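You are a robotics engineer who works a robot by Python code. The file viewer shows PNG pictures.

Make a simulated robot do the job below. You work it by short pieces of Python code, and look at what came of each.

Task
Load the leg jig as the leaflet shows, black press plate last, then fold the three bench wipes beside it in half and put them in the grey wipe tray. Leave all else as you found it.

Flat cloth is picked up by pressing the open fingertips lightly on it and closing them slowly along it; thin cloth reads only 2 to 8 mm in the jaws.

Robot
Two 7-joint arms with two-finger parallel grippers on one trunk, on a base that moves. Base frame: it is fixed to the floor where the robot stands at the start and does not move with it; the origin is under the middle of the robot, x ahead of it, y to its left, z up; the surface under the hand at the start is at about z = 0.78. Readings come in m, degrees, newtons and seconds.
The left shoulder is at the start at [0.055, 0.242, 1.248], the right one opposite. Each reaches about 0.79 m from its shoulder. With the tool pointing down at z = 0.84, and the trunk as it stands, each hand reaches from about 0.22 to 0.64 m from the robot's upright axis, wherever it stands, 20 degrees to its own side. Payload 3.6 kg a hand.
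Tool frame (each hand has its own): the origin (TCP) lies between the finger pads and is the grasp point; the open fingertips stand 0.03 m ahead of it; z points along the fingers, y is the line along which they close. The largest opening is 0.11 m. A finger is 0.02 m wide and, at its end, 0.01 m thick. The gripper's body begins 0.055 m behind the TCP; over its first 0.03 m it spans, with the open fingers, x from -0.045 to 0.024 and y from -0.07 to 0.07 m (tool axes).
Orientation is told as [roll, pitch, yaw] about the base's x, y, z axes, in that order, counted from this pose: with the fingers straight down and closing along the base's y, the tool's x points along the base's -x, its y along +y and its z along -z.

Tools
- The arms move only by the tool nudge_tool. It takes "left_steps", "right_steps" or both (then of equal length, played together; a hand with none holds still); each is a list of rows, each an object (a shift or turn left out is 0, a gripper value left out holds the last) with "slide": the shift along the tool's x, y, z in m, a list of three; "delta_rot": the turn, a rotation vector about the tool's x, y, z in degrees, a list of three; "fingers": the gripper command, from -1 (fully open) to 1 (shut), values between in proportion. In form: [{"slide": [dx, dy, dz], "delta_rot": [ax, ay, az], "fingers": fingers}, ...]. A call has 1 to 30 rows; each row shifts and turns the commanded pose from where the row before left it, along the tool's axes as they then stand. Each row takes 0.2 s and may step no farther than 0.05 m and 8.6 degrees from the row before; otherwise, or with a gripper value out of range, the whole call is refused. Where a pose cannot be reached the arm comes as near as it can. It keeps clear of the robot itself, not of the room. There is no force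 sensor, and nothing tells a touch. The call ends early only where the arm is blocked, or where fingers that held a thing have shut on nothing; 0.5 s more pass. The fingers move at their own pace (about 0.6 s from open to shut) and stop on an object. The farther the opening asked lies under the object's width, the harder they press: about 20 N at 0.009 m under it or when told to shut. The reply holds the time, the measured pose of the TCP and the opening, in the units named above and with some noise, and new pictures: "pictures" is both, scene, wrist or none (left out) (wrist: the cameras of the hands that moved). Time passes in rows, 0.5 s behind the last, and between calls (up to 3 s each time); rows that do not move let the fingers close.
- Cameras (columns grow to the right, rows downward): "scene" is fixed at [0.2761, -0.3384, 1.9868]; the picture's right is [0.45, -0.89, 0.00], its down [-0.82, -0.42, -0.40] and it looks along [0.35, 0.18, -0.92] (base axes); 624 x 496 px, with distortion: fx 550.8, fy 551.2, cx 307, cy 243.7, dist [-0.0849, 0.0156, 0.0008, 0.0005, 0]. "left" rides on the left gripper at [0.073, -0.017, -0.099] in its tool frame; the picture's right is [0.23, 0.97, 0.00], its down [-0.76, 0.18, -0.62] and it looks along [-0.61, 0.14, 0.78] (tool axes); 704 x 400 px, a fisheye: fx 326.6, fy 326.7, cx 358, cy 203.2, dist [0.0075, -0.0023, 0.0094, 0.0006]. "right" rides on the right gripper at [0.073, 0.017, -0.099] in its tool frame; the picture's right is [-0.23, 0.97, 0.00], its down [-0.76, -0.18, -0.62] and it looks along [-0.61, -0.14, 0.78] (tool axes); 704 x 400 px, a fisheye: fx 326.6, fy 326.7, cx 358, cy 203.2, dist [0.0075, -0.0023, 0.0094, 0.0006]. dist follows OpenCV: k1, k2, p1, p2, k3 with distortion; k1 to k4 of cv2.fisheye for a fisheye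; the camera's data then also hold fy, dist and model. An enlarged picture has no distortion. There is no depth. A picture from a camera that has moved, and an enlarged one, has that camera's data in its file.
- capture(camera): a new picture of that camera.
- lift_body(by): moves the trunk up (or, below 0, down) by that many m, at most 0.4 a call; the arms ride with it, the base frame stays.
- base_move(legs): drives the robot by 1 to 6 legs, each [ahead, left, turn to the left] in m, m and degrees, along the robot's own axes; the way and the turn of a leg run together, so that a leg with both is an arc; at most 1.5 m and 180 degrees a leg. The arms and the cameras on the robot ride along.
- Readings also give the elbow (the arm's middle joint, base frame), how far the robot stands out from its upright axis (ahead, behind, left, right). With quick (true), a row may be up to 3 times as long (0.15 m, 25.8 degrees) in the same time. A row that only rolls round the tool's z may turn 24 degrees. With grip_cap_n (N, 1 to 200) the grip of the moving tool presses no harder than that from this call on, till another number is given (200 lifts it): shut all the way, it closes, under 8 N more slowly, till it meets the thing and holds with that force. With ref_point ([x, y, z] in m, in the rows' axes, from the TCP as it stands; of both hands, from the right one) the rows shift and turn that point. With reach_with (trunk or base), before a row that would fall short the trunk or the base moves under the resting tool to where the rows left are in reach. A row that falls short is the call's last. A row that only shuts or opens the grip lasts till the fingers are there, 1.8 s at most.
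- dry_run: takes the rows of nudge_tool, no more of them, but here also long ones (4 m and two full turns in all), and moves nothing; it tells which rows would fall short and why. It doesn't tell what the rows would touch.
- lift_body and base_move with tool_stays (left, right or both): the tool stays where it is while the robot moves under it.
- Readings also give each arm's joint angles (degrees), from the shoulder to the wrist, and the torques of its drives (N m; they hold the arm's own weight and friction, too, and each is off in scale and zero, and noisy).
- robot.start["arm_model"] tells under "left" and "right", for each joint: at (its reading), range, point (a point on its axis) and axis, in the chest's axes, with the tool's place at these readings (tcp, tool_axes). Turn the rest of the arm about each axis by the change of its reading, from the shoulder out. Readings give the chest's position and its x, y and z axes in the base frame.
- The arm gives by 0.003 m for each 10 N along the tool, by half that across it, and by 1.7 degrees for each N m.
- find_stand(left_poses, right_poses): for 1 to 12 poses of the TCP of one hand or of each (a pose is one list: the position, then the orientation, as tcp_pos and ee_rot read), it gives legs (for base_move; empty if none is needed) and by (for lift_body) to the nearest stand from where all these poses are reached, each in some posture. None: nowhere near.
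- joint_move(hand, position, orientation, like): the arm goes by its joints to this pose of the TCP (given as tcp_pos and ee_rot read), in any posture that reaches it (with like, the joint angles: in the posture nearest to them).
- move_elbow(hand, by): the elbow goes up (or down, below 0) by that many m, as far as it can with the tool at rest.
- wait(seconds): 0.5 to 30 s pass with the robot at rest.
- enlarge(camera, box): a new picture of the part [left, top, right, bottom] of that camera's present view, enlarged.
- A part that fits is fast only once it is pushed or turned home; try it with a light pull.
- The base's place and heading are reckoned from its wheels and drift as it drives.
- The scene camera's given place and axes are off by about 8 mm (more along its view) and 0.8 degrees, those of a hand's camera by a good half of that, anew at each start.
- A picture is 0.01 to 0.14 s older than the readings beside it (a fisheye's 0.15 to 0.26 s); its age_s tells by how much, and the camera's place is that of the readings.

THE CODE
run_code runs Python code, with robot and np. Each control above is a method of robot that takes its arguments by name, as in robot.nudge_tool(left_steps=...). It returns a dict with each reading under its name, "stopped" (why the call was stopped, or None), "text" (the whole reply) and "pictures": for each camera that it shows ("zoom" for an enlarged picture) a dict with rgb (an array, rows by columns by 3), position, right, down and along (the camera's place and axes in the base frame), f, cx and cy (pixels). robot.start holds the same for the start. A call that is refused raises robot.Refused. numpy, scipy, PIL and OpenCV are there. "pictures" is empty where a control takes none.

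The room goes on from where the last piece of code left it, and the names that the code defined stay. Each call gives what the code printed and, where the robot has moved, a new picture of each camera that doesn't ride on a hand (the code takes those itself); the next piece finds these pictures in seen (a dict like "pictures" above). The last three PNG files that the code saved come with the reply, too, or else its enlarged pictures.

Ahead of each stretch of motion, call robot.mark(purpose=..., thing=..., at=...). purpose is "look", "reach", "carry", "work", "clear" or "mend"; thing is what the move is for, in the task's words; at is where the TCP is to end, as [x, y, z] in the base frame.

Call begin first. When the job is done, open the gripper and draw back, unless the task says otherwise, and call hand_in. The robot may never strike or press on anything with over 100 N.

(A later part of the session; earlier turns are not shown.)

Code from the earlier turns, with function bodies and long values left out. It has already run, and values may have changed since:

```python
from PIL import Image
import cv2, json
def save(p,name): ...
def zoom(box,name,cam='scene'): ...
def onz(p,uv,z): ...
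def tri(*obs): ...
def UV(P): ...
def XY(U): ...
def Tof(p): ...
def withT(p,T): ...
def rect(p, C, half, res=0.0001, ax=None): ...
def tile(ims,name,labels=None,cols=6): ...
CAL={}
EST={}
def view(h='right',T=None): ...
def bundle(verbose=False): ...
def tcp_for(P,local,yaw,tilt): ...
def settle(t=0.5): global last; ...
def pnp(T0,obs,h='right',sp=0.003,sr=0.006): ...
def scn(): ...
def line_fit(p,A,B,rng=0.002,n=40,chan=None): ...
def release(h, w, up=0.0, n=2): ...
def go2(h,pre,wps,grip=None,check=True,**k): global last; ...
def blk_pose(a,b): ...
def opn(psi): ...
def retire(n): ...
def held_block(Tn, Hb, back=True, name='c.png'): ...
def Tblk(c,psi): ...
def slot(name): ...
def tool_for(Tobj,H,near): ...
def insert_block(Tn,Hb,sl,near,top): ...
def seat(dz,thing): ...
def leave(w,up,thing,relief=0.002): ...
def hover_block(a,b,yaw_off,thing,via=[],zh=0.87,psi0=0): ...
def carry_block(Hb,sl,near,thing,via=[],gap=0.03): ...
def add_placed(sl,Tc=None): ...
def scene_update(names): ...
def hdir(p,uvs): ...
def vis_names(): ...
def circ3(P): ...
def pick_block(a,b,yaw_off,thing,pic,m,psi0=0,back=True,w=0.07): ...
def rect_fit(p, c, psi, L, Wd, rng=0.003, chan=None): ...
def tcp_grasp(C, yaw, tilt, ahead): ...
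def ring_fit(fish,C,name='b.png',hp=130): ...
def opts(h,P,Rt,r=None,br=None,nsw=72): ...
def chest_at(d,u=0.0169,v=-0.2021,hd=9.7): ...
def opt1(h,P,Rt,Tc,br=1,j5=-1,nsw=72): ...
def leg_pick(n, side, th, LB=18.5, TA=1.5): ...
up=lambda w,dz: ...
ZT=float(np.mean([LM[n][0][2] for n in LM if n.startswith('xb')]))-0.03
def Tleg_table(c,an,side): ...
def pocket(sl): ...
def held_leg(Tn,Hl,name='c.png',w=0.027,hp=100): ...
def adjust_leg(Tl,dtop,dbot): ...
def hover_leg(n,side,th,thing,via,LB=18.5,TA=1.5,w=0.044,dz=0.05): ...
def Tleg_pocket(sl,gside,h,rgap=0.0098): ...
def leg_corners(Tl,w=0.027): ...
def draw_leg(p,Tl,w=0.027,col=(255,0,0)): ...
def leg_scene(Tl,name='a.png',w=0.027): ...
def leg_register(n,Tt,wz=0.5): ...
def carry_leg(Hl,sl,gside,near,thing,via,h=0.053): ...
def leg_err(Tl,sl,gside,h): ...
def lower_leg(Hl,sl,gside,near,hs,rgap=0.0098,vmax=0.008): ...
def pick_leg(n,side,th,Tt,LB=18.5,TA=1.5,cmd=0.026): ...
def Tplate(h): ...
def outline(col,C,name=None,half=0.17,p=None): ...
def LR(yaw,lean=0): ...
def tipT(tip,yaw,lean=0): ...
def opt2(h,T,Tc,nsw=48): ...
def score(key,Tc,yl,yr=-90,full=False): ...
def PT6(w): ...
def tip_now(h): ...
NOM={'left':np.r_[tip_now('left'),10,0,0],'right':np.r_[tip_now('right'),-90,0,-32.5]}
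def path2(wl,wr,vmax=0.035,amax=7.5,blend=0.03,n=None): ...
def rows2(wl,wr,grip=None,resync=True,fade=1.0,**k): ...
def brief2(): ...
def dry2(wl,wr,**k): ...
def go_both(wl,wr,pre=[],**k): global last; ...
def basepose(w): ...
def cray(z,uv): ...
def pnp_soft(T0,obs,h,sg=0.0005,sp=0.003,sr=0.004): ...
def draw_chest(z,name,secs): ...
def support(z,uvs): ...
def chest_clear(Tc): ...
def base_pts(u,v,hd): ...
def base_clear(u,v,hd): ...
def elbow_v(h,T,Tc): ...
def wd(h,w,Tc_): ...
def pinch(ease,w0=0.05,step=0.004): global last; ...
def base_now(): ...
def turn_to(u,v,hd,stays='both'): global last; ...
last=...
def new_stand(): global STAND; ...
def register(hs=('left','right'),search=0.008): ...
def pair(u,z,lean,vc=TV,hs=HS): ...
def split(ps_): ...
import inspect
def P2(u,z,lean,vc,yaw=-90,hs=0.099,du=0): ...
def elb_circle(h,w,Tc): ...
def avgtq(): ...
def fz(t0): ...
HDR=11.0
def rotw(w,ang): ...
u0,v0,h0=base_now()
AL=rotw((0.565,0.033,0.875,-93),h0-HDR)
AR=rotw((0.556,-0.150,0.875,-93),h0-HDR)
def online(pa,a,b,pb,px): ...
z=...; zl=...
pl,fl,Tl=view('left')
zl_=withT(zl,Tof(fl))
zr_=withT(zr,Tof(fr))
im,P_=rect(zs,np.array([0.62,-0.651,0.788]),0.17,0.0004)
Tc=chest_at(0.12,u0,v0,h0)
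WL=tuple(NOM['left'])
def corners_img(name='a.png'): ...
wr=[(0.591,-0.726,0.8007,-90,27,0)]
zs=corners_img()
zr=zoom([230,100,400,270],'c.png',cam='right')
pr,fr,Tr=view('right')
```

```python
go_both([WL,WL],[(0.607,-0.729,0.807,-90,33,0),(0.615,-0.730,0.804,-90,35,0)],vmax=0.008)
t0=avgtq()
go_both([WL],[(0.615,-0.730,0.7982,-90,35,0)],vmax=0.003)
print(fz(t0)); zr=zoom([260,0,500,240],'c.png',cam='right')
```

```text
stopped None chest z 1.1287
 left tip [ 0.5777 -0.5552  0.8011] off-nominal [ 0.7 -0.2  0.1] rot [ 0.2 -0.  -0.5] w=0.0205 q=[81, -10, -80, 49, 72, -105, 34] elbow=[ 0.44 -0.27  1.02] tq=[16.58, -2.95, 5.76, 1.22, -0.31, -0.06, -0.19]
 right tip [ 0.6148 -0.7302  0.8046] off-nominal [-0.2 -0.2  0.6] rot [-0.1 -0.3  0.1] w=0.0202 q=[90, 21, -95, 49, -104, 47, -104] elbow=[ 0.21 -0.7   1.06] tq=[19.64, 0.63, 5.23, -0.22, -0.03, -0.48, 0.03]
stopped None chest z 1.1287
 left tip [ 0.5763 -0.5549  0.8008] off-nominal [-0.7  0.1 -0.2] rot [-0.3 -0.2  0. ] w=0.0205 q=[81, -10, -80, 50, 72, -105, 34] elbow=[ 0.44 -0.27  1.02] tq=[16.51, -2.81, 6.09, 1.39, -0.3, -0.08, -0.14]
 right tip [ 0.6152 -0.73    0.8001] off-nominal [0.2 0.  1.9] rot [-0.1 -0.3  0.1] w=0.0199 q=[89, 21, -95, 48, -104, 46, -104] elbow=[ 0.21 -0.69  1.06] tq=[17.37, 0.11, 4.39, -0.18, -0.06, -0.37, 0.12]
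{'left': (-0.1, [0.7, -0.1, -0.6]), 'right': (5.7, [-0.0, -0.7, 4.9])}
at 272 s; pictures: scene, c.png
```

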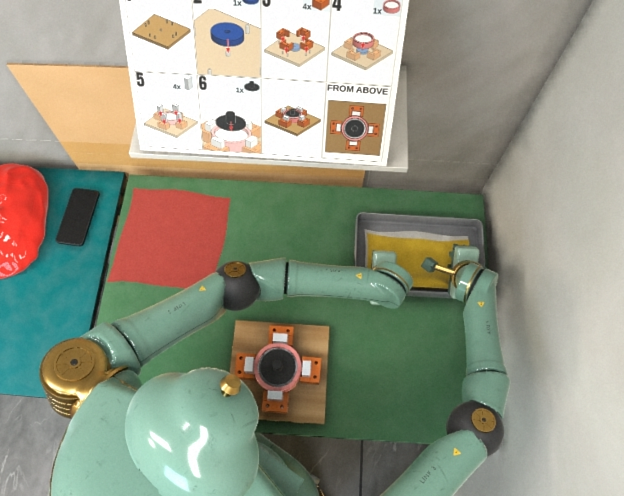

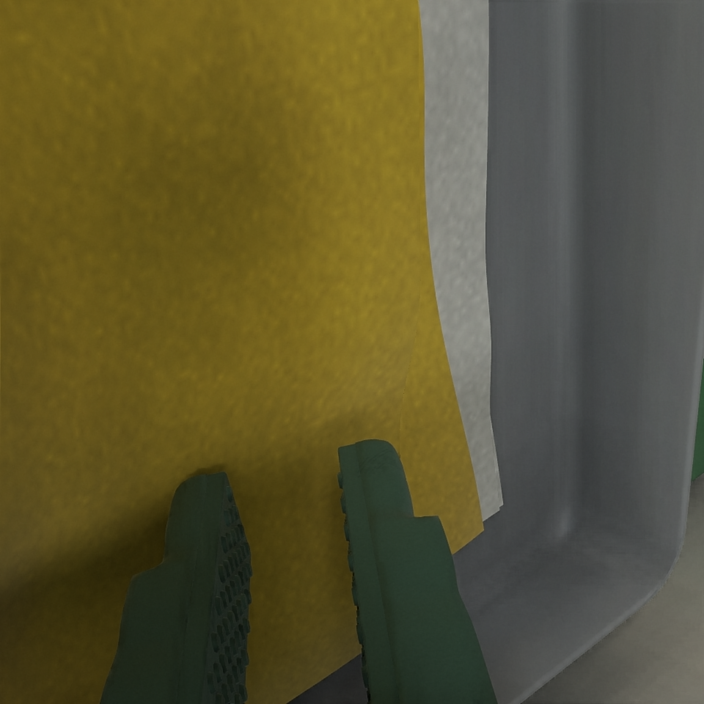

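```python
go_both([WL,WL],[(0.615,-0.730,0.7994,-90,35,0),(0.627,-0.7265,0.7994,-90,35,0)],vmax=0.003,blend=0.001,resync=False)
print(fz(t0)); zs=corners_img(); zr=zoom([260,0,500,240],'c.png',cam='right')
```

```text
stopped None chest z 1.1287
 left tip [ 0.5763 -0.5551  0.8008] off-nominal [-0.7 -0.1 -0.2] rot [-0.3 -0.2  0. ] w=0.0205 q=[81, -10, -80, 50, 72, -105, 34] elbow=[ 0.44 -0.27  1.02] tq=[16.75, -2.64, 5.96, 1.47, -0.3, -0.06, -0.17]
 right tip [ 0.6267 -0.7268  0.8003] off-nominal [-0.3 -0.3  0.9] rot [-0.  -0.3  0.1] w=0.0201 q=[89, 17, -94, 43, -102, 47, -108] elbow=[ 0.23 -0.68  1.06] tq=[18.1, -0.88, 4.8, -0.17, 0.14, -0.51, 0.08]
{'left': (-0.1, [0.9, 0.1, -0.9]), 'right': (4.6, [0.1, 1.6, 6.5])}
at 273 s; pictures: scene, a.png, c.png
```

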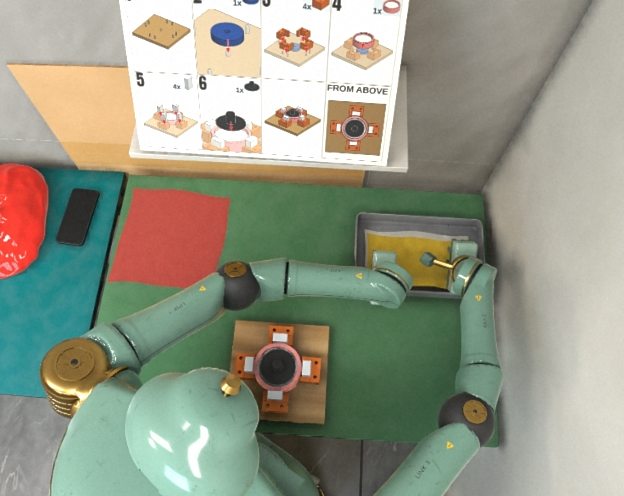

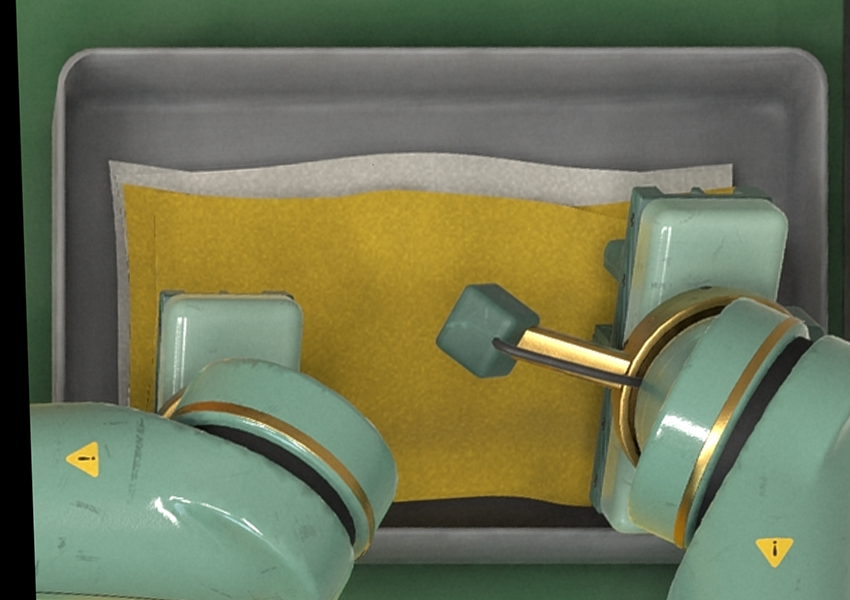

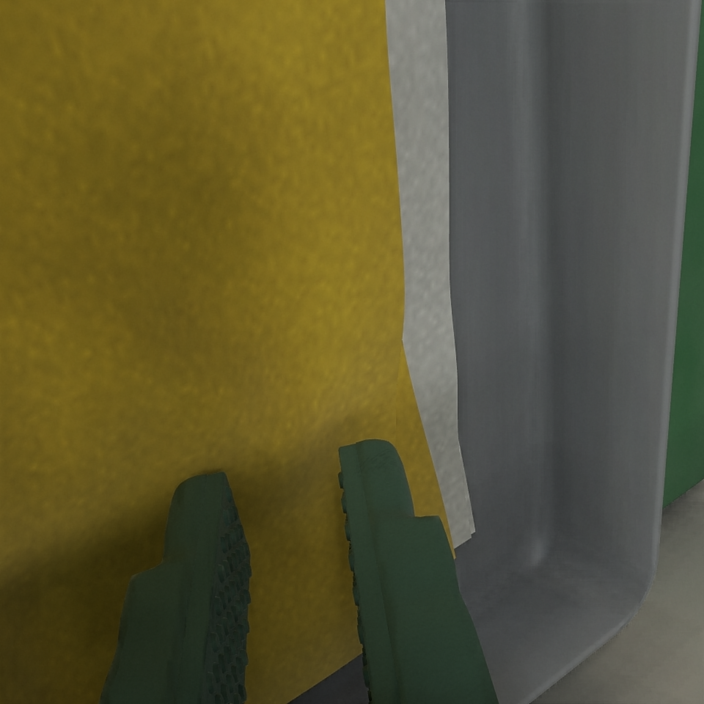

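```python
go_both([WL],[(0.639,-0.7245,0.7996,-90,35,0)],vmax=0.003,blend=0.001,resync=False)
print(fz(t0)); zs=corners_img(); zr=zoom([260,0,500,240],'c.png',cam='right'); zl=zoom([290,40,490,240],'b.png',cam='left')
```

```text
stopped None chest z 1.1287
 left tip [ 0.5764 -0.555   0.8008] off-nominal [-0.6 -0.  -0.2] rot [-0.3 -0.2  0. ] w=0.0205 q=[81, -10, -80, 50, 72, -105, 34] elbow=[ 0.44 -0.27  1.02] tq=[16.53, -2.56, 6.05, 1.29, -0.31, -0.05, -0.16]
 right tip [ 0.6388 -0.7248  0.8002] off-nominal [-0.2 -0.3  0.6] rot [-0.1 -0.2  0.1] w=0.0201 q=[88, 13, -92, 35, -100, 48, -113] elbow=[ 0.24 -0.66  1.05] tq=[19.4, -0.13, 3.48, 0.33, 0.09, -0.53, 0.07]
{'left': (0.3, [0.5, 0.2, -0.1]), 'right': (2.2, [0.9, -0.5, 0.9])}
at 275 s; pictures: scene, a.png, c.png, b.png
```

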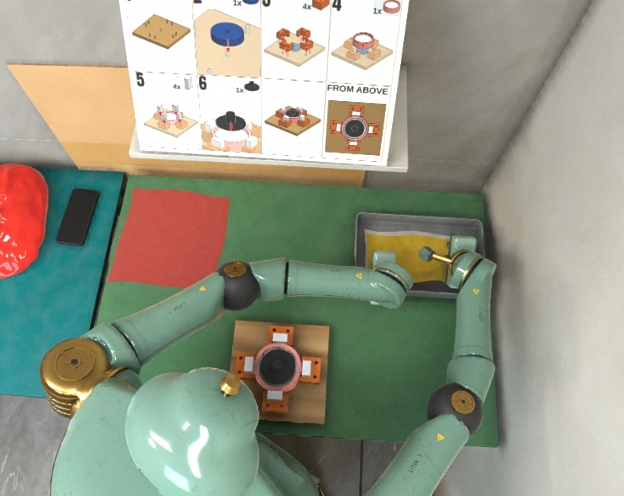

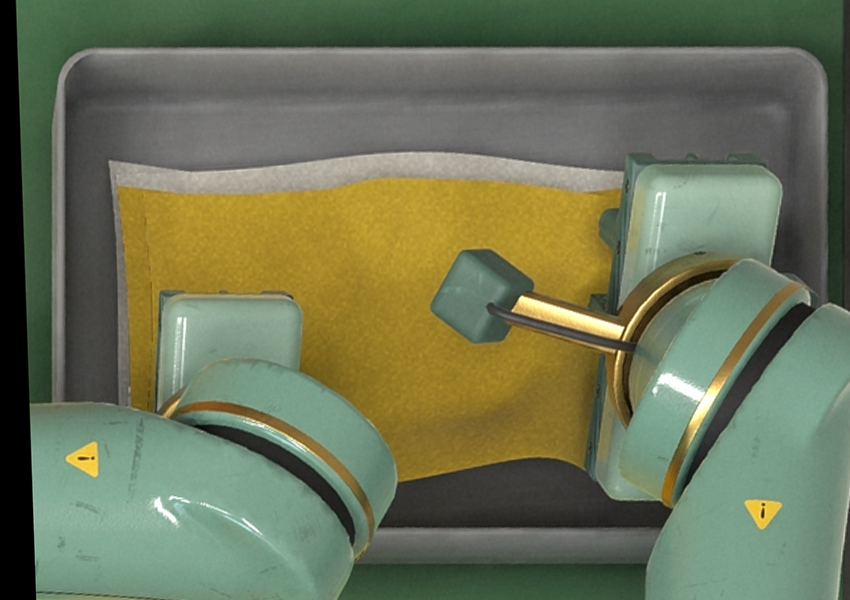

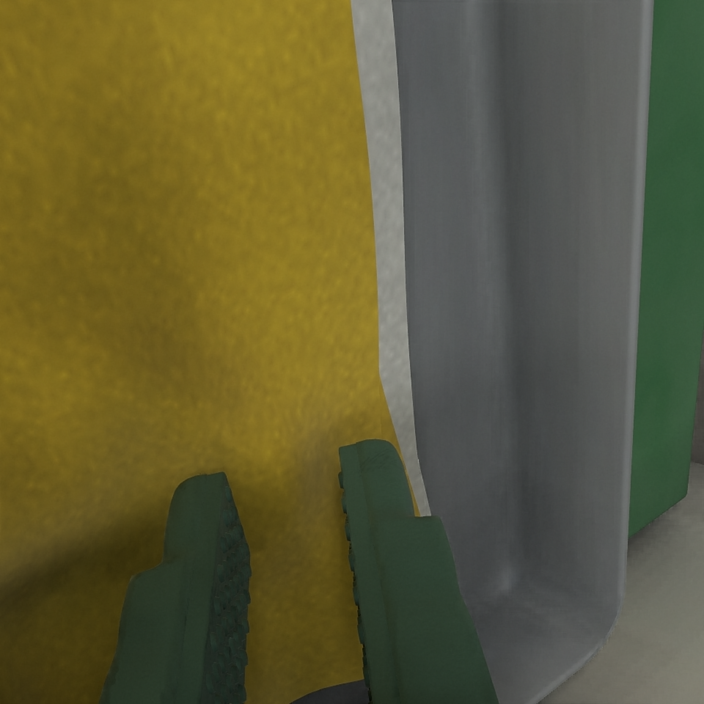

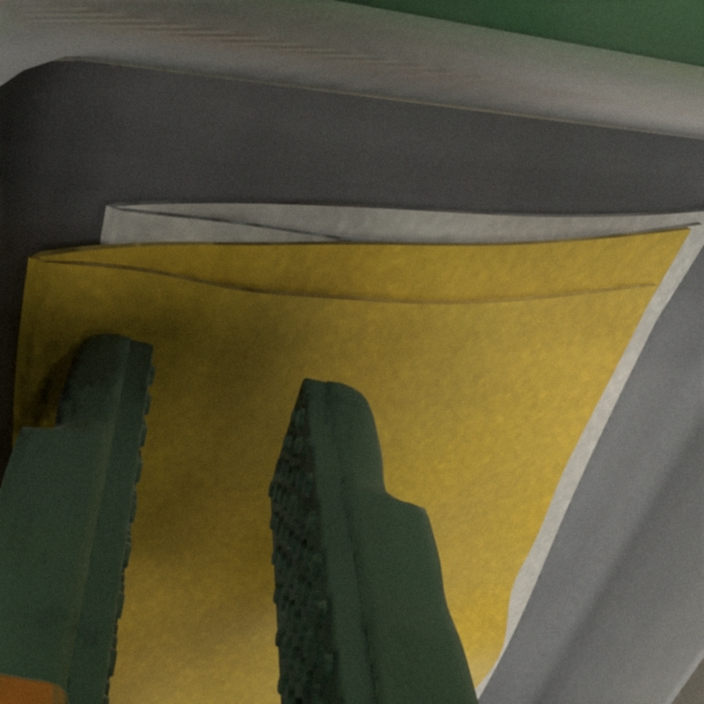

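```python
wl=[(0.571,-0.555,0.83,-90,27,0),(0.54,-0.535,0.872,-93,18,0)]
wr=[(0.632,-0.7245,0.825,-90,34,0),(0.53,-0.715,0.872,-93,18,0)]
robot.mark(purpose='clear',thing='yellow bench wipe in the grey wipe tray',at=[float(x) for x in XY(PT6(wr[-1])[:3,3])])
go_both(wl,wr,vmax=0.022,blend=0.02,resync=False)
pl,fl,Tl=view('left'); pr,fr,Tr=view('right')
zs=corners_img(); zr=zoom([300,0,540,240],'c.png',cam='right'); zl=zoom([300,60,520,280],'b.png',cam='left')
```

```text
stopped None chest z 1.1287
 left tip [ 0.5397 -0.535   0.8721] off-nominal [-0.3 -0.   0.1] rot [-0.5 -0.1 -0. ] w=0.0205 q=[85, -4, -72, 66, 92, -126, 44] elbow=[ 0.47 -0.25  1.04] tq=[15.81, -1.41, 6.71, 1.35, -0.17, -0.13, -0.13]
 right tip [ 0.5303 -0.7154  0.8719] off-nominal [ 0.3 -0.4 -0.1] rot [-0.2  0.1 -0. ] w=0.0202 q=[105, 30, -104, 70, -106, 72, -97] elbow=[ 0.18 -0.73  1.13] tq=[18.44, -0.63, 6.84, -1.74, 0.06, -0.26, 0.08]
at 278 s; pictures: scene, a.png, c.png, b.png
```

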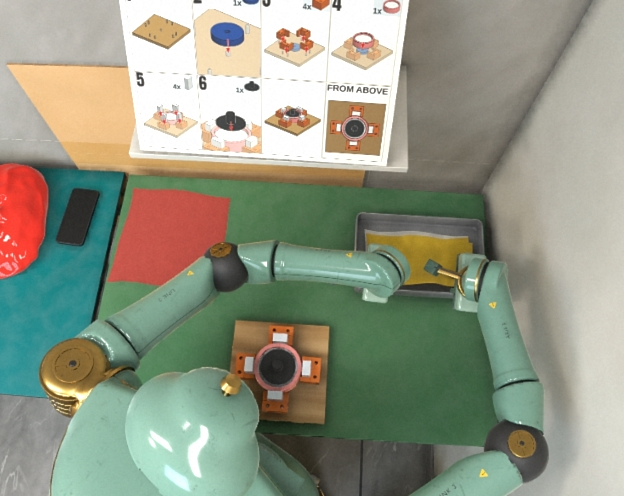

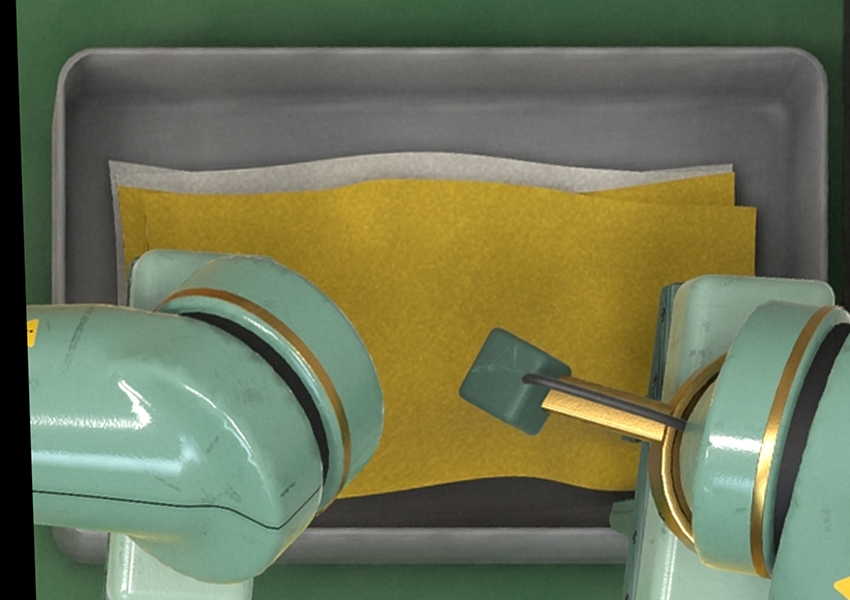

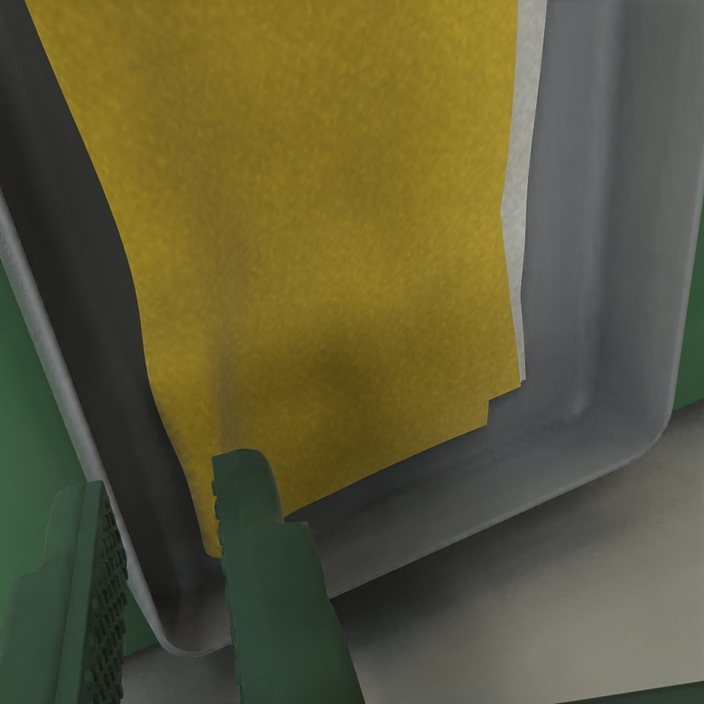

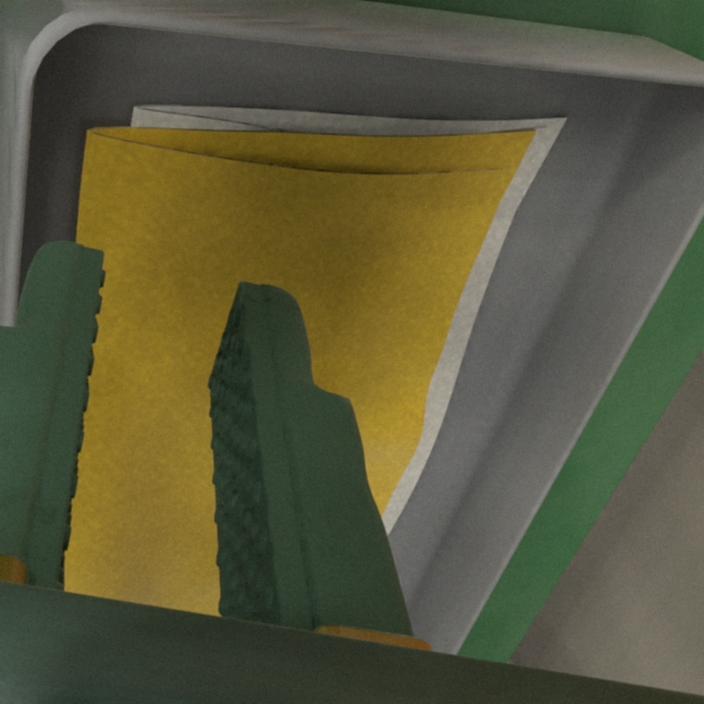

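```python
wl=[(0.562,-0.475,0.88,-108,10,0),AL]; wr=[(0.505,-0.64,0.88,-108,10,0),AR]
RL=(0.6405,0.033,ZT+0.03,-93,0,0); RR=(0.631,-0.150,ZT+0.03,-93,0,0)
robot.mark(purpose='reach',thing='red bench wipe',at=[float(x) for x in XY(PT6(RR)[:3,3])])
go_both(wl,wr,grip=0.05,vmax=0.03,blend=0.04)
for h in ('left','right'):
    E=UV(last[h+'_elbow']); print(h,'elbow',np.round(E,3),'r',np.hypot(E[0]-u0,E[1]-v0),'ang',np.degrees(np.arctan2(E[1]-v0,E[0]-u0)))
print(last['text'][-900:])
s=robot.capture(camera='scene')['pictures']['scene']; z=zoom([0,140,140,300],'a.png')
```

```text
stopped None chest z 1.1283
 left tip [ 0.6011 -0.3728  0.8762] off-nominal [1.4 0.3 1.2] rot [-0.1 -0.2  0.5] w=0.0505 q=[79, 24, -61, 85, 118, -136, -2] elbow=[ 0.53 -0.1   1.02] tq=[16.7, -0.15, 7.55, 1.73, 0.06, 0.13, -0.14]
 right tip [ 0.4731 -0.5039  0.8749] off-nominal [ 0.3  1.4 -0.1] rot [ 0.1 -0.1  0.2] w=0.0502 q=[110, 14, -106, 87, -109, 92, -32] elbow=[ 0.24 -0.67  1.16] tq=[16.44, 0.79, 7.12, -1.54, 0.08, -0.16, 0.05]
left elbow [ 0.534 -0.103  1.023] r 0.5076888250943699 ang 12.965976739762691
right elbow [ 0.243 -0.669  1.158] r 0.4963287542022087 ang -65.72890844869028
, 0.9019]
left_ee_rot: [-0.4, 0.0, -111.2]
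left_gripper_width: 0.0505
left_joint angles: [78.9, 24.4, -60.6, 84.9, 117.5, -135.5, -1.9]
left_joint torques: [16.7, -0.15, 7.55, 1.73, 0.06, 0.13, -0.14]
left_elbow: [0.5311, 0.1161, 1.0231]
right_tcp_pos: [0.6347, -0.2777, 0.906]
right_ee_rot: [0.1, -0.1, -110.8]
right_gripper_width: 0.0502
right_joint angles: [109.5, 13.7, -105.5, 86.9, -109.1, 91.9, -32.0]
right_joint torques: [16.44, 0.79, 7.12, -1.54, 0.08, -0.16, 0.05]
right_elbow: [0.487, -0.519, 1.158]
left joints allow a turn about the tool's z of: [180.0, -190.0]
right joints allow a turn about the tool's z of: [230.0, -140.0]
trunk travel left (down, up): [-0.242, 0.521]
robot x, y, heading: [0.123, -0.186, -6.8]
stands out: [0.62, 0.32, 0.42, 0.36]
chest position: [0.1962, -0.194, 1.1283]
chest axes: [[0.9718, -0.1155, -0.2055], [0.118, 0.993, -0.0001], [0.2041, -0.0242, 0.9786]]
at 280 s; pictures: scene, a.png
```

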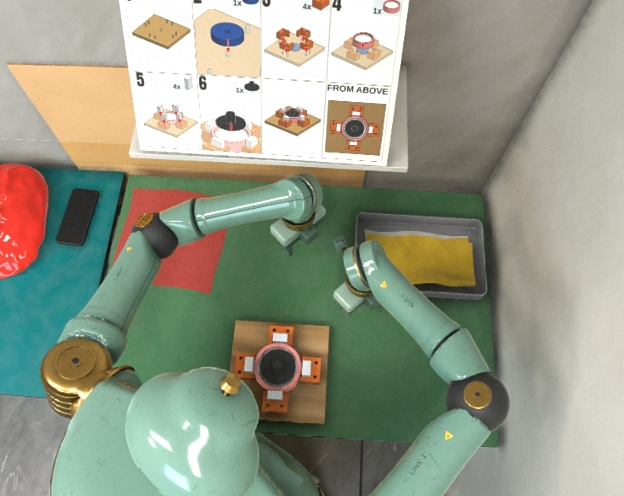

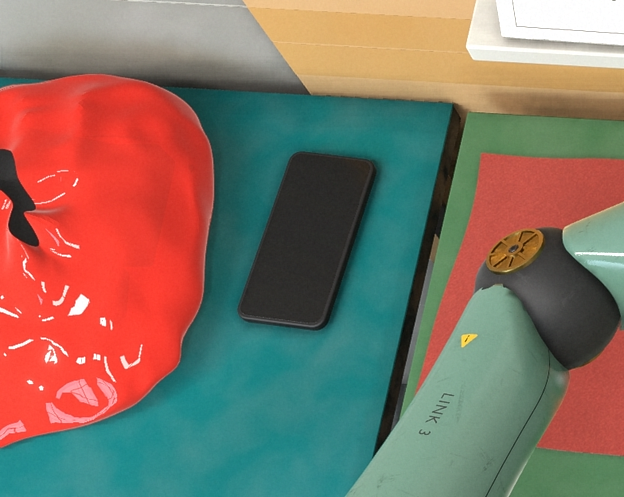

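```python
u0,v0,h0=base_now(); ang=HDR-h0
last=robot.base_move(legs=[[0.0,0.0,float(ang)]]); print(last['stopped'],base_now())
NOM['left']=np.array(rotw(NOM['left'],ang)); NOM['right']=np.array(rotw(NOM['right'],ang)); EST.clear(); brief2()
pl,fl,Tl=view('left'); pr,fr,Tr=view('right'); save(pl,'l.png'); save(pr,'r.png')
```

```text
None (np.float64(0.04035292579833929), np.float64(-0.21639583475913993), np.float64(11.211259412758697))
stopped None chest z 1.1283
 left tip [0.5669 0.0338 0.8761] off-nominal [1.9 0.8 1.1] rot [-0.1 -0.1  0.5] w=0.0505 q=[79, 24, -61, 85, 118, -136, -2] elbow=[0.34 0.19 1.02] tq=[16.86, -0.17, 7.37, 1.09, 0.15, 0.05, -0.13]
 right tip [ 0.5561 -0.1492  0.8753] off-nominal [0.1 0.8 0.3] rot [ 0.1 -0.1  0.2] w=0.0502 q=[110, 14, -106, 87, -109, 92, -32] elbow=[ 0.49 -0.43  1.16] tq=[16.44, 0.58, 7.24, -1.14, -0.03, -0.23, 0.05]
at 282 s; pictures: scene, l.png, r.png
```

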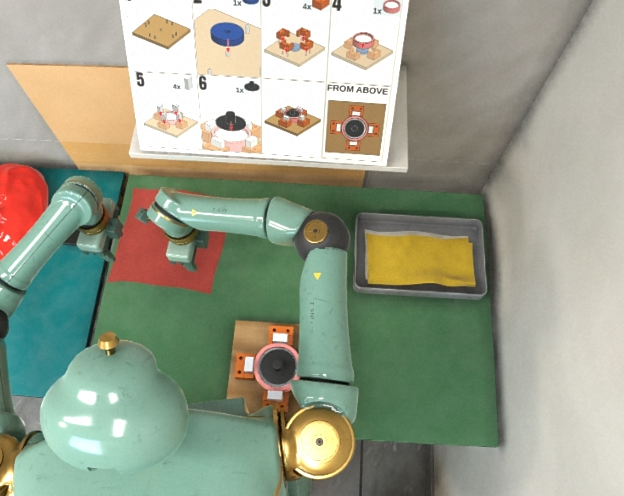

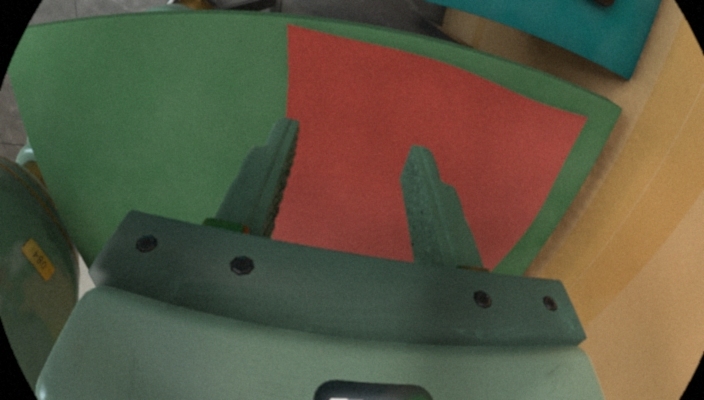

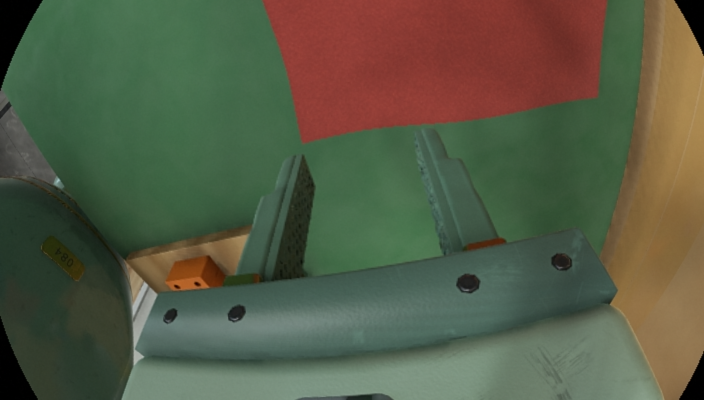

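```python
pl,fl,Tl=view('left'); pr,fr,Tr=view('right'); ims=[]; RC={}
for nm,p in (('L',fl),('R',fr)):
    Q,cor,cen,area,im=outline('red',(0.633,-0.06),p=p); ims.append(cv2.resize(im,(600,600))); RC[nm]=cor
    print(nm,np.round(cor,4).tolist())
    for v in (0.033,-0.150):
        q=Q[np.abs(Q[:,1]-v)<0.002]
        if len(q): print('   v',v,round(q[:,0].min(),4),round(q[:,0].max(),4),'mid',round((q[:,0].min()+q[:,0].max())/2,4))
tile(ims,'a.png',cols=2)
zs=corners_img('b.png')
```

```text
L [[0.7638, 0.0543], [0.7512, -0.1402], [0.5102, -0.1278], [0.5152, 0.0723]]
   v 0.033 0.5188 0.7628 mid 0.6408
R [[0.7608, -0.1098], [0.7518, -0.1912], [0.5022, -0.1748], [0.5138, -0.0638]]
   v -0.15 0.5058 0.7542 mid 0.63
at 282 s; pictures: a.png, b.png
```

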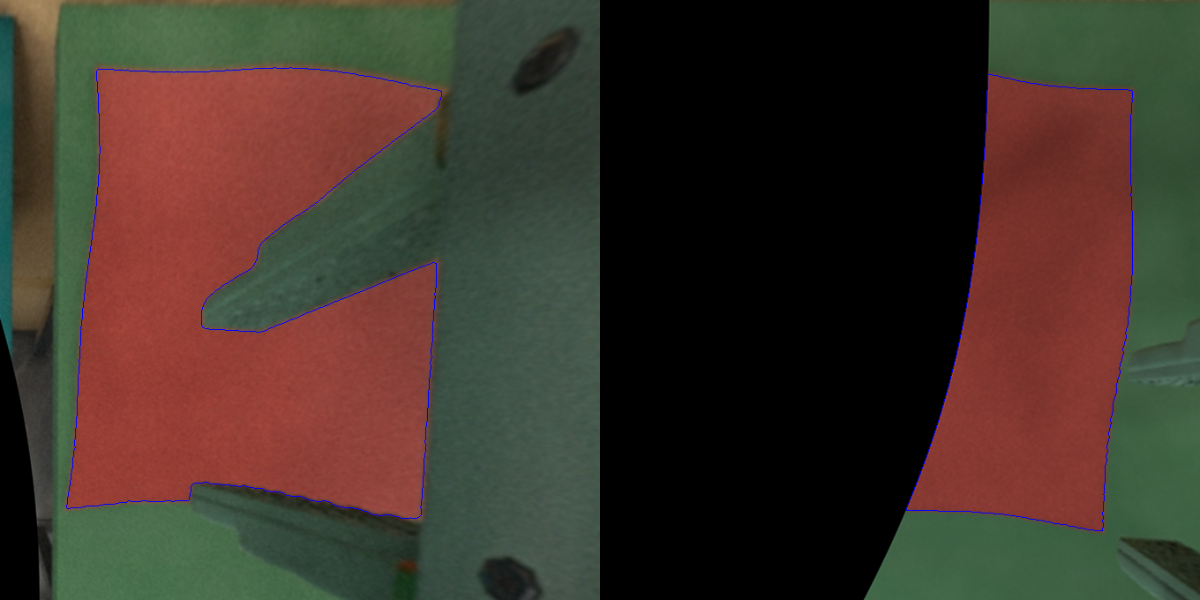

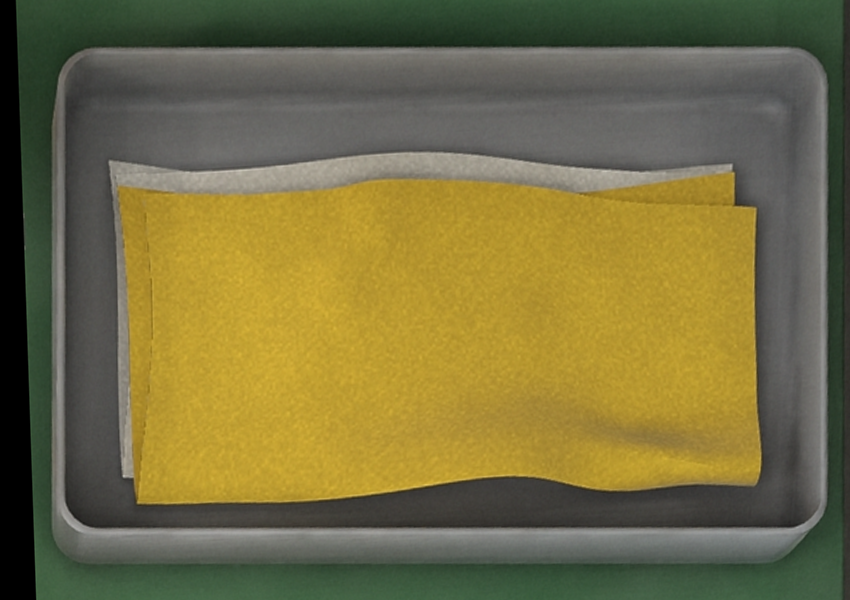

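```python
PL=np.array([0.6385,0.032]); PR=np.array([0.6285,-0.160])
robot.mark(purpose='reach',thing='red bench wipe',at=[float(x) for x in XY([*PR,ZT+0.03])])
go_both([(*PL,0.835,-93,0,0),(*PL,ZT+0.007,-93,0,0)],[(*PR,0.835,-93,0,0),(*PR,ZT+0.007,-93,0,0)],vmax=0.02,blend=0.035)
t0=avgtq()
go_both([(*PL,ZT+0.0005,-93,0,0)],[(*PR,ZT+0.0005,-93,0,0)],vmax=0.004,resync=False)
print(fz(t0))
pl,fl,Tl=view('left'); pr,fr,Tr=view('right'); save(pl,'l.png'); save(pr,'r.png')
```

```text
stopped None chest z 1.1283
 left tip [0.6379 0.0322 0.7852] off-nominal [-0.6  0.2 -1. ] rot [ 0.  -0.1 -0. ] w=0.0505 q=[75, 9, -56, 52, 90, -116, -32] elbow=[0.36 0.12 1.  ] tq=[17.89, -0.13, 5.46, 2.98, 0.09, 0.1, -0.15]
 right tip [ 0.6285 -0.1606  0.7854] off-nominal [ 0.  -0.6 -0.7] rot [ 0.1 -0.1  0.2] w=0.0502 q=[98, 8, -109, 63, -109, 85, -46] elbow=[ 0.49 -0.4   1.1 ] tq=[18.76, 0.28, 5.8, -0.98, -0.05, -0.12, 0.1]
stopped None chest z 1.1286
 left tip [0.6387 0.0322 0.7829] off-nominal [0.2 0.2 3.2] rot [-0.2 -0.  -0. ] w=0.0505 q=[75, 9, -56, 51, 89, -115, -33] elbow=[0.36 0.11 1.  ] tq=[14.18, -1.36, 4.12, 1.42, 0.37, 0.17, -0.19]
 right tip [ 0.6286 -0.1603  0.7823] off-nominal [ 0.1 -0.3  2.7] rot [-0.1  0.   0.2] w=0.0503 q=[98, 8, -109, 63, -109, 84, -46] elbow=[ 0.49 -0.4   1.09] tq=[15.76, -1.49, 4.75, -1.02, 0.18, -0.01, 0.06]
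{'left': (6.8, [-1.9, 1.9, 8.1]), 'right': (5.5, [3.5, 0.5, 7.0])}
at 285 s; pictures: scene, l.png, r.png
```

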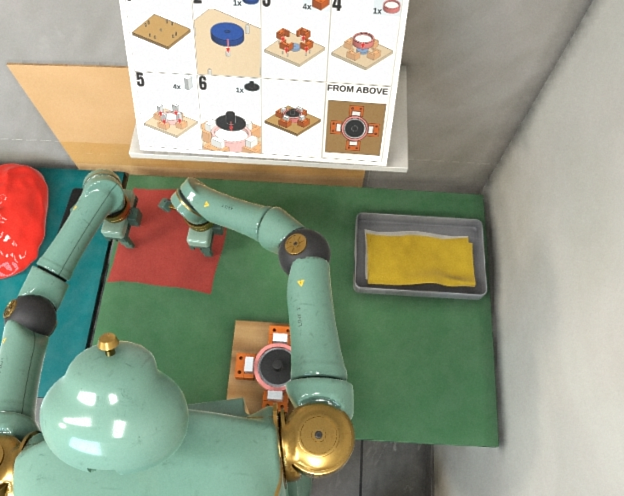

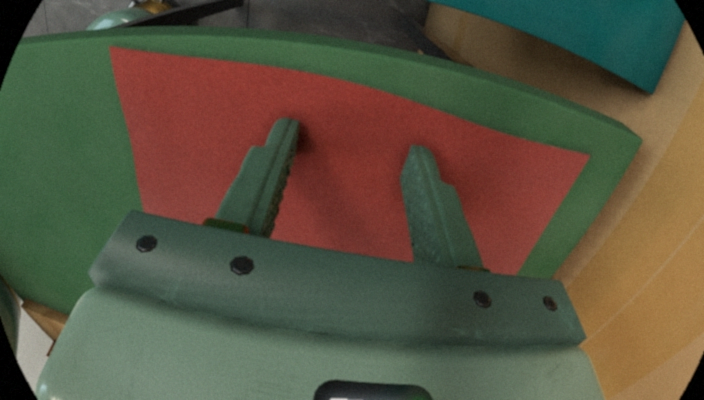

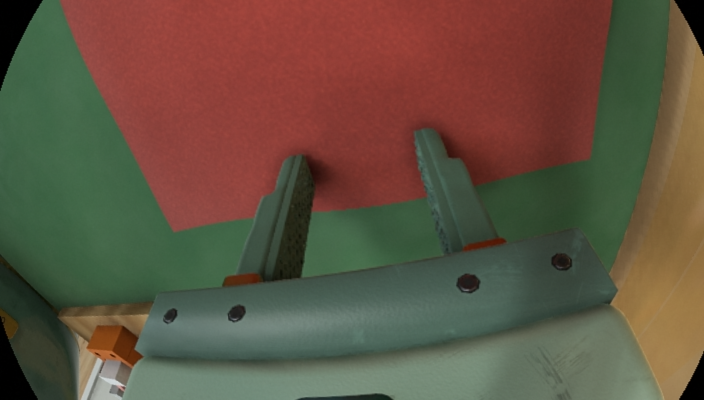

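```python
robot.mark(purpose='work',thing='red bench wipe: pinch its midline',at=[float(x) for x in XY([*PR,ZT+0.03])])
pinch({'left':0.001,'right':0.0005})
pl,fl,Tl=view('left'); pr,fr,Tr=view('right'); save(pl,'l.png'); save(pr,'r.png')
Tc=chest_at(0.12,*base_now())
def PR2(u,z,lean,vc=-0.064,hs=0.0958,yaw=-93):
    a=np.radians(-90-yaw); return (u+hs*np.sin(a),vc+hs*np.cos(a),z,yaw,lean,0),(u-hs*np.sin(a),vc-hs*np.cos(a),z,yaw,lean,0)
for p in [PR2(0.633,0.84,3),PR2(0.625,0.89,18),PR2(0.58,0.92,20),PR2(0.52,0.955,10)]:
    w=p[1]; T=PT6(w); Wc=T[:3,3]-0.19*T[:3,2]; print(np.round(w,3),'wrist',np.round(Wc,3),'gap to shelf',round(np.hypot(max(0.616-Wc[0],0),max(1.175-Wc[2],0))-0.047,3),round(wd('left',p[0],Tc),3),round(wd('right',w,Tc),3))
```

```text
stopped None chest z 1.1283
 left tip [0.6387 0.0312 0.7831] off-nominal [ 0.2 -0.8  3.4] rot [-0.2 -0.   0.2] w=0.0000 q=[75, 9, -56, 51, 89, -116, -33] elbow=[0.36 0.11 1.  ] tq=[15.08, -0.03, 4.71, 1.45, 0.06, -0.14, -0.17]
 right tip [ 0.6285 -0.1599  0.7822] off-nominal [0.  0.1 2.6] rot [-0.1 -0.2 -0.2] w=0.0066 q=[98, 8, -109, 63, -109, 84, -47] elbow=[ 0.49 -0.4   1.1 ] tq=[15.86, -0.18, 4.56, -1.06, -0.09, -0.31, 0.1]
[  0.628  -0.16    0.84  -93.      3.      0.   ] wrist [ 0.616 -0.16   1.06 ] gap to shelf 0.068 0.545 0.522
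[  0.62  -0.16   0.89 -93.    18.     0.  ] wrist [ 0.552 -0.16   1.099] gap to shelf 0.052 0.477 0.465
[  0.575  -0.16    0.92  -93.     20.      0.   ] wrist [ 0.5   -0.16   1.127] gap to shelf 0.079 0.424 0.423
[  0.515  -0.16    0.955 -93.     10.      0.   ] wrist [ 0.477 -0.16   1.172] gap to shelf 0.092 0.404 0.409
at 296 s; pictures: scene, l.png, r.png
```

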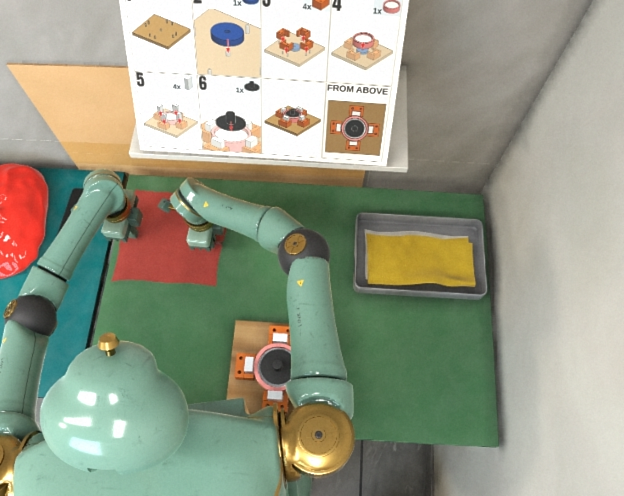

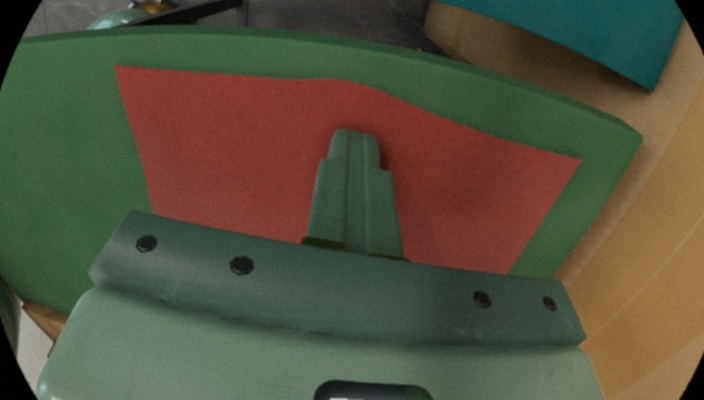

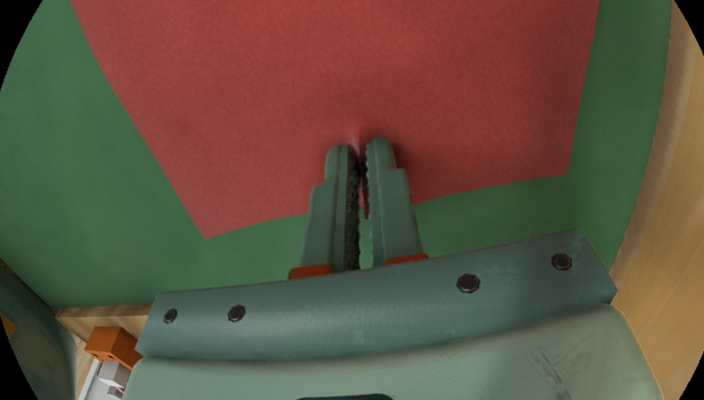

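```python
zl=zoom([250,40,470,260],'b.png',cam='left'); zr=zoom([270,70,450,250],'c.png',cam='right'); ims=[]
for nm,p in (('L',fl),('R',fr),('S',None)):
    Q,cor,cen,area,im=outline('red',(0.633,-0.06),p=p); ims.append(cv2.resize(im,(500,500)))
    print(nm,np.round(cor,4).tolist())
tile(ims,'a.png',cols=3)
```

```text
L [[0.7598, 0.0503], [0.7562, -0.0432], [0.5252, -0.0282], [0.5182, 0.0632]]
R [[0.7518, -0.1048], [0.7358, -0.1962], [0.5222, -0.1842], [0.5242, -0.0322]]
S [[0.7608, 0.0508], [0.6692, -0.1912], [0.5222, -0.1852], [0.5168, 0.0618]]
at 296 s; pictures: b.png, c.png, a.png
```

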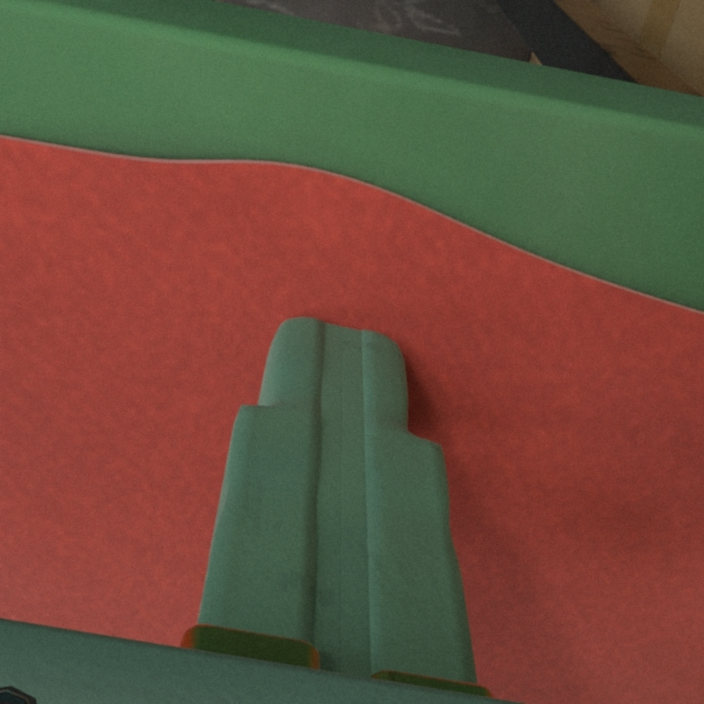

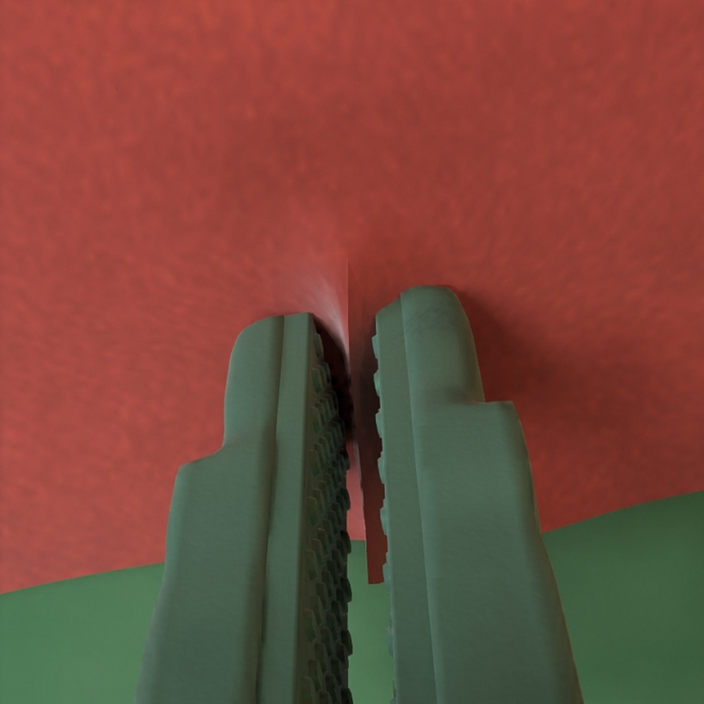

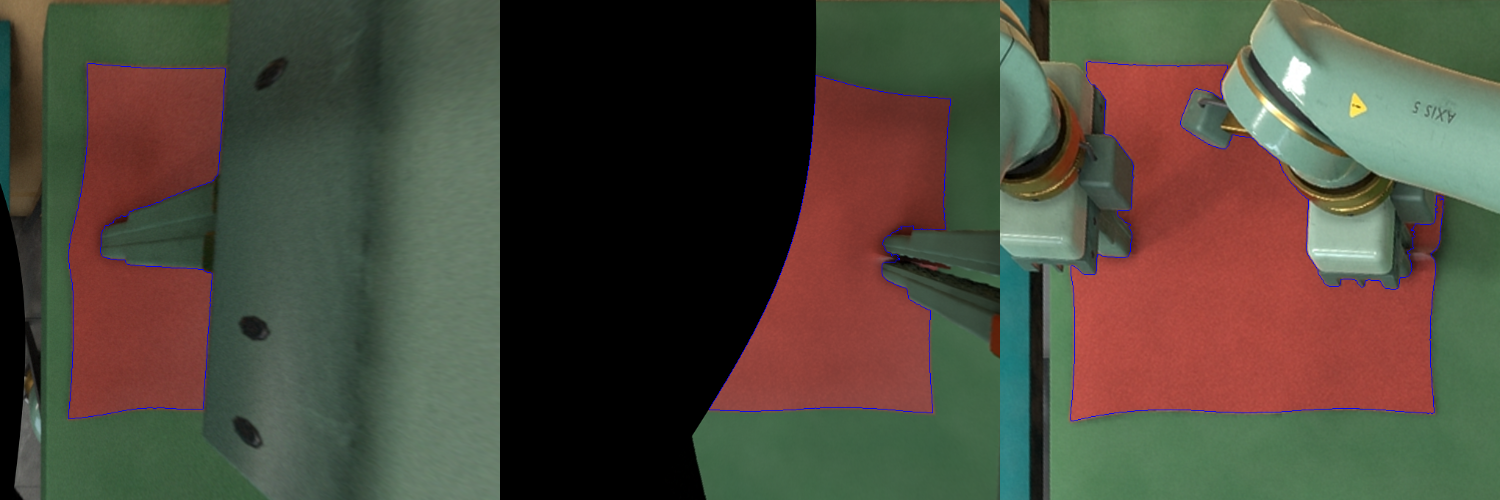

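```python
NOM['left'][2]+=0.001; NOM['right'][2]+=0.0005
robot.mark(purpose='mend',thing='red bench wipe: pinch its midline again with the left hand',at=[float(x) for x in XY([*PL,ZT+0.03])])
go_both([(*PL,0.792,-93,0,0),(*PL,0.793,-93,0,0)],[(*PR,0.790,-93,0,0),(*PR,0.803,-93,0,0)],grip=lambda h,s:(0.05 if s>0.3 else None) if h=='left' else None,vmax=0.005,resync=False)
pl,fl,Tl=view('left'); pr,fr,Tr=view('right'); save(pl,'l.png'); save(pr,'r.png'); ims=[]
for nm,p in (('L',fl),('R',fr),('S',None)):
    Q,cor,cen,area,im=outline('red',(0.633,-0.06),p=p); ims.append(cv2.resize(im,(500,500)))
    print(nm,np.round(cor,4).tolist())
tile(ims,'a.png',cols=3)
```

```text
stopped None chest z 1.1281
 left tip [0.6378 0.0319 0.7923] off-nominal [-0.7 -0.1 -0.7] rot [-0.1 -0.   0.2] w=0.0498 q=[75, 9, -55, 53, 91, -118, -31] elbow=[0.36 0.12 1.  ] tq=[17.65, -0.3, 5.7, 3.02, 0.12, 0.12, -0.14]
 right tip [ 0.6286 -0.1606  0.8028] off-nominal [ 0.1 -0.6 -0.2] rot [-0.1 -0.2 -0.1] w=0.0024 q=[101, 9, -109, 65, -108, 86, -47] elbow=[ 0.49 -0.4   1.11] tq=[18.19, -0.4, 5.84, -1.39, -0.04, -0.14, 0.08]
L [[0.7592, 0.0468], [0.7552, -0.0522], [0.5242, -0.0368], [0.5182, 0.0608]]
R [[0.6318, -0.0878], [0.6268, -0.1582], [0.5262, -0.1872], [0.5252, -0.0368]]
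S [[0.7608, 0.0468], [0.6802, -0.1932], [0.5258, -0.1872], [0.5172, 0.0593]]
at 298 s; pictures: scene, l.png, r.png, a.png
```

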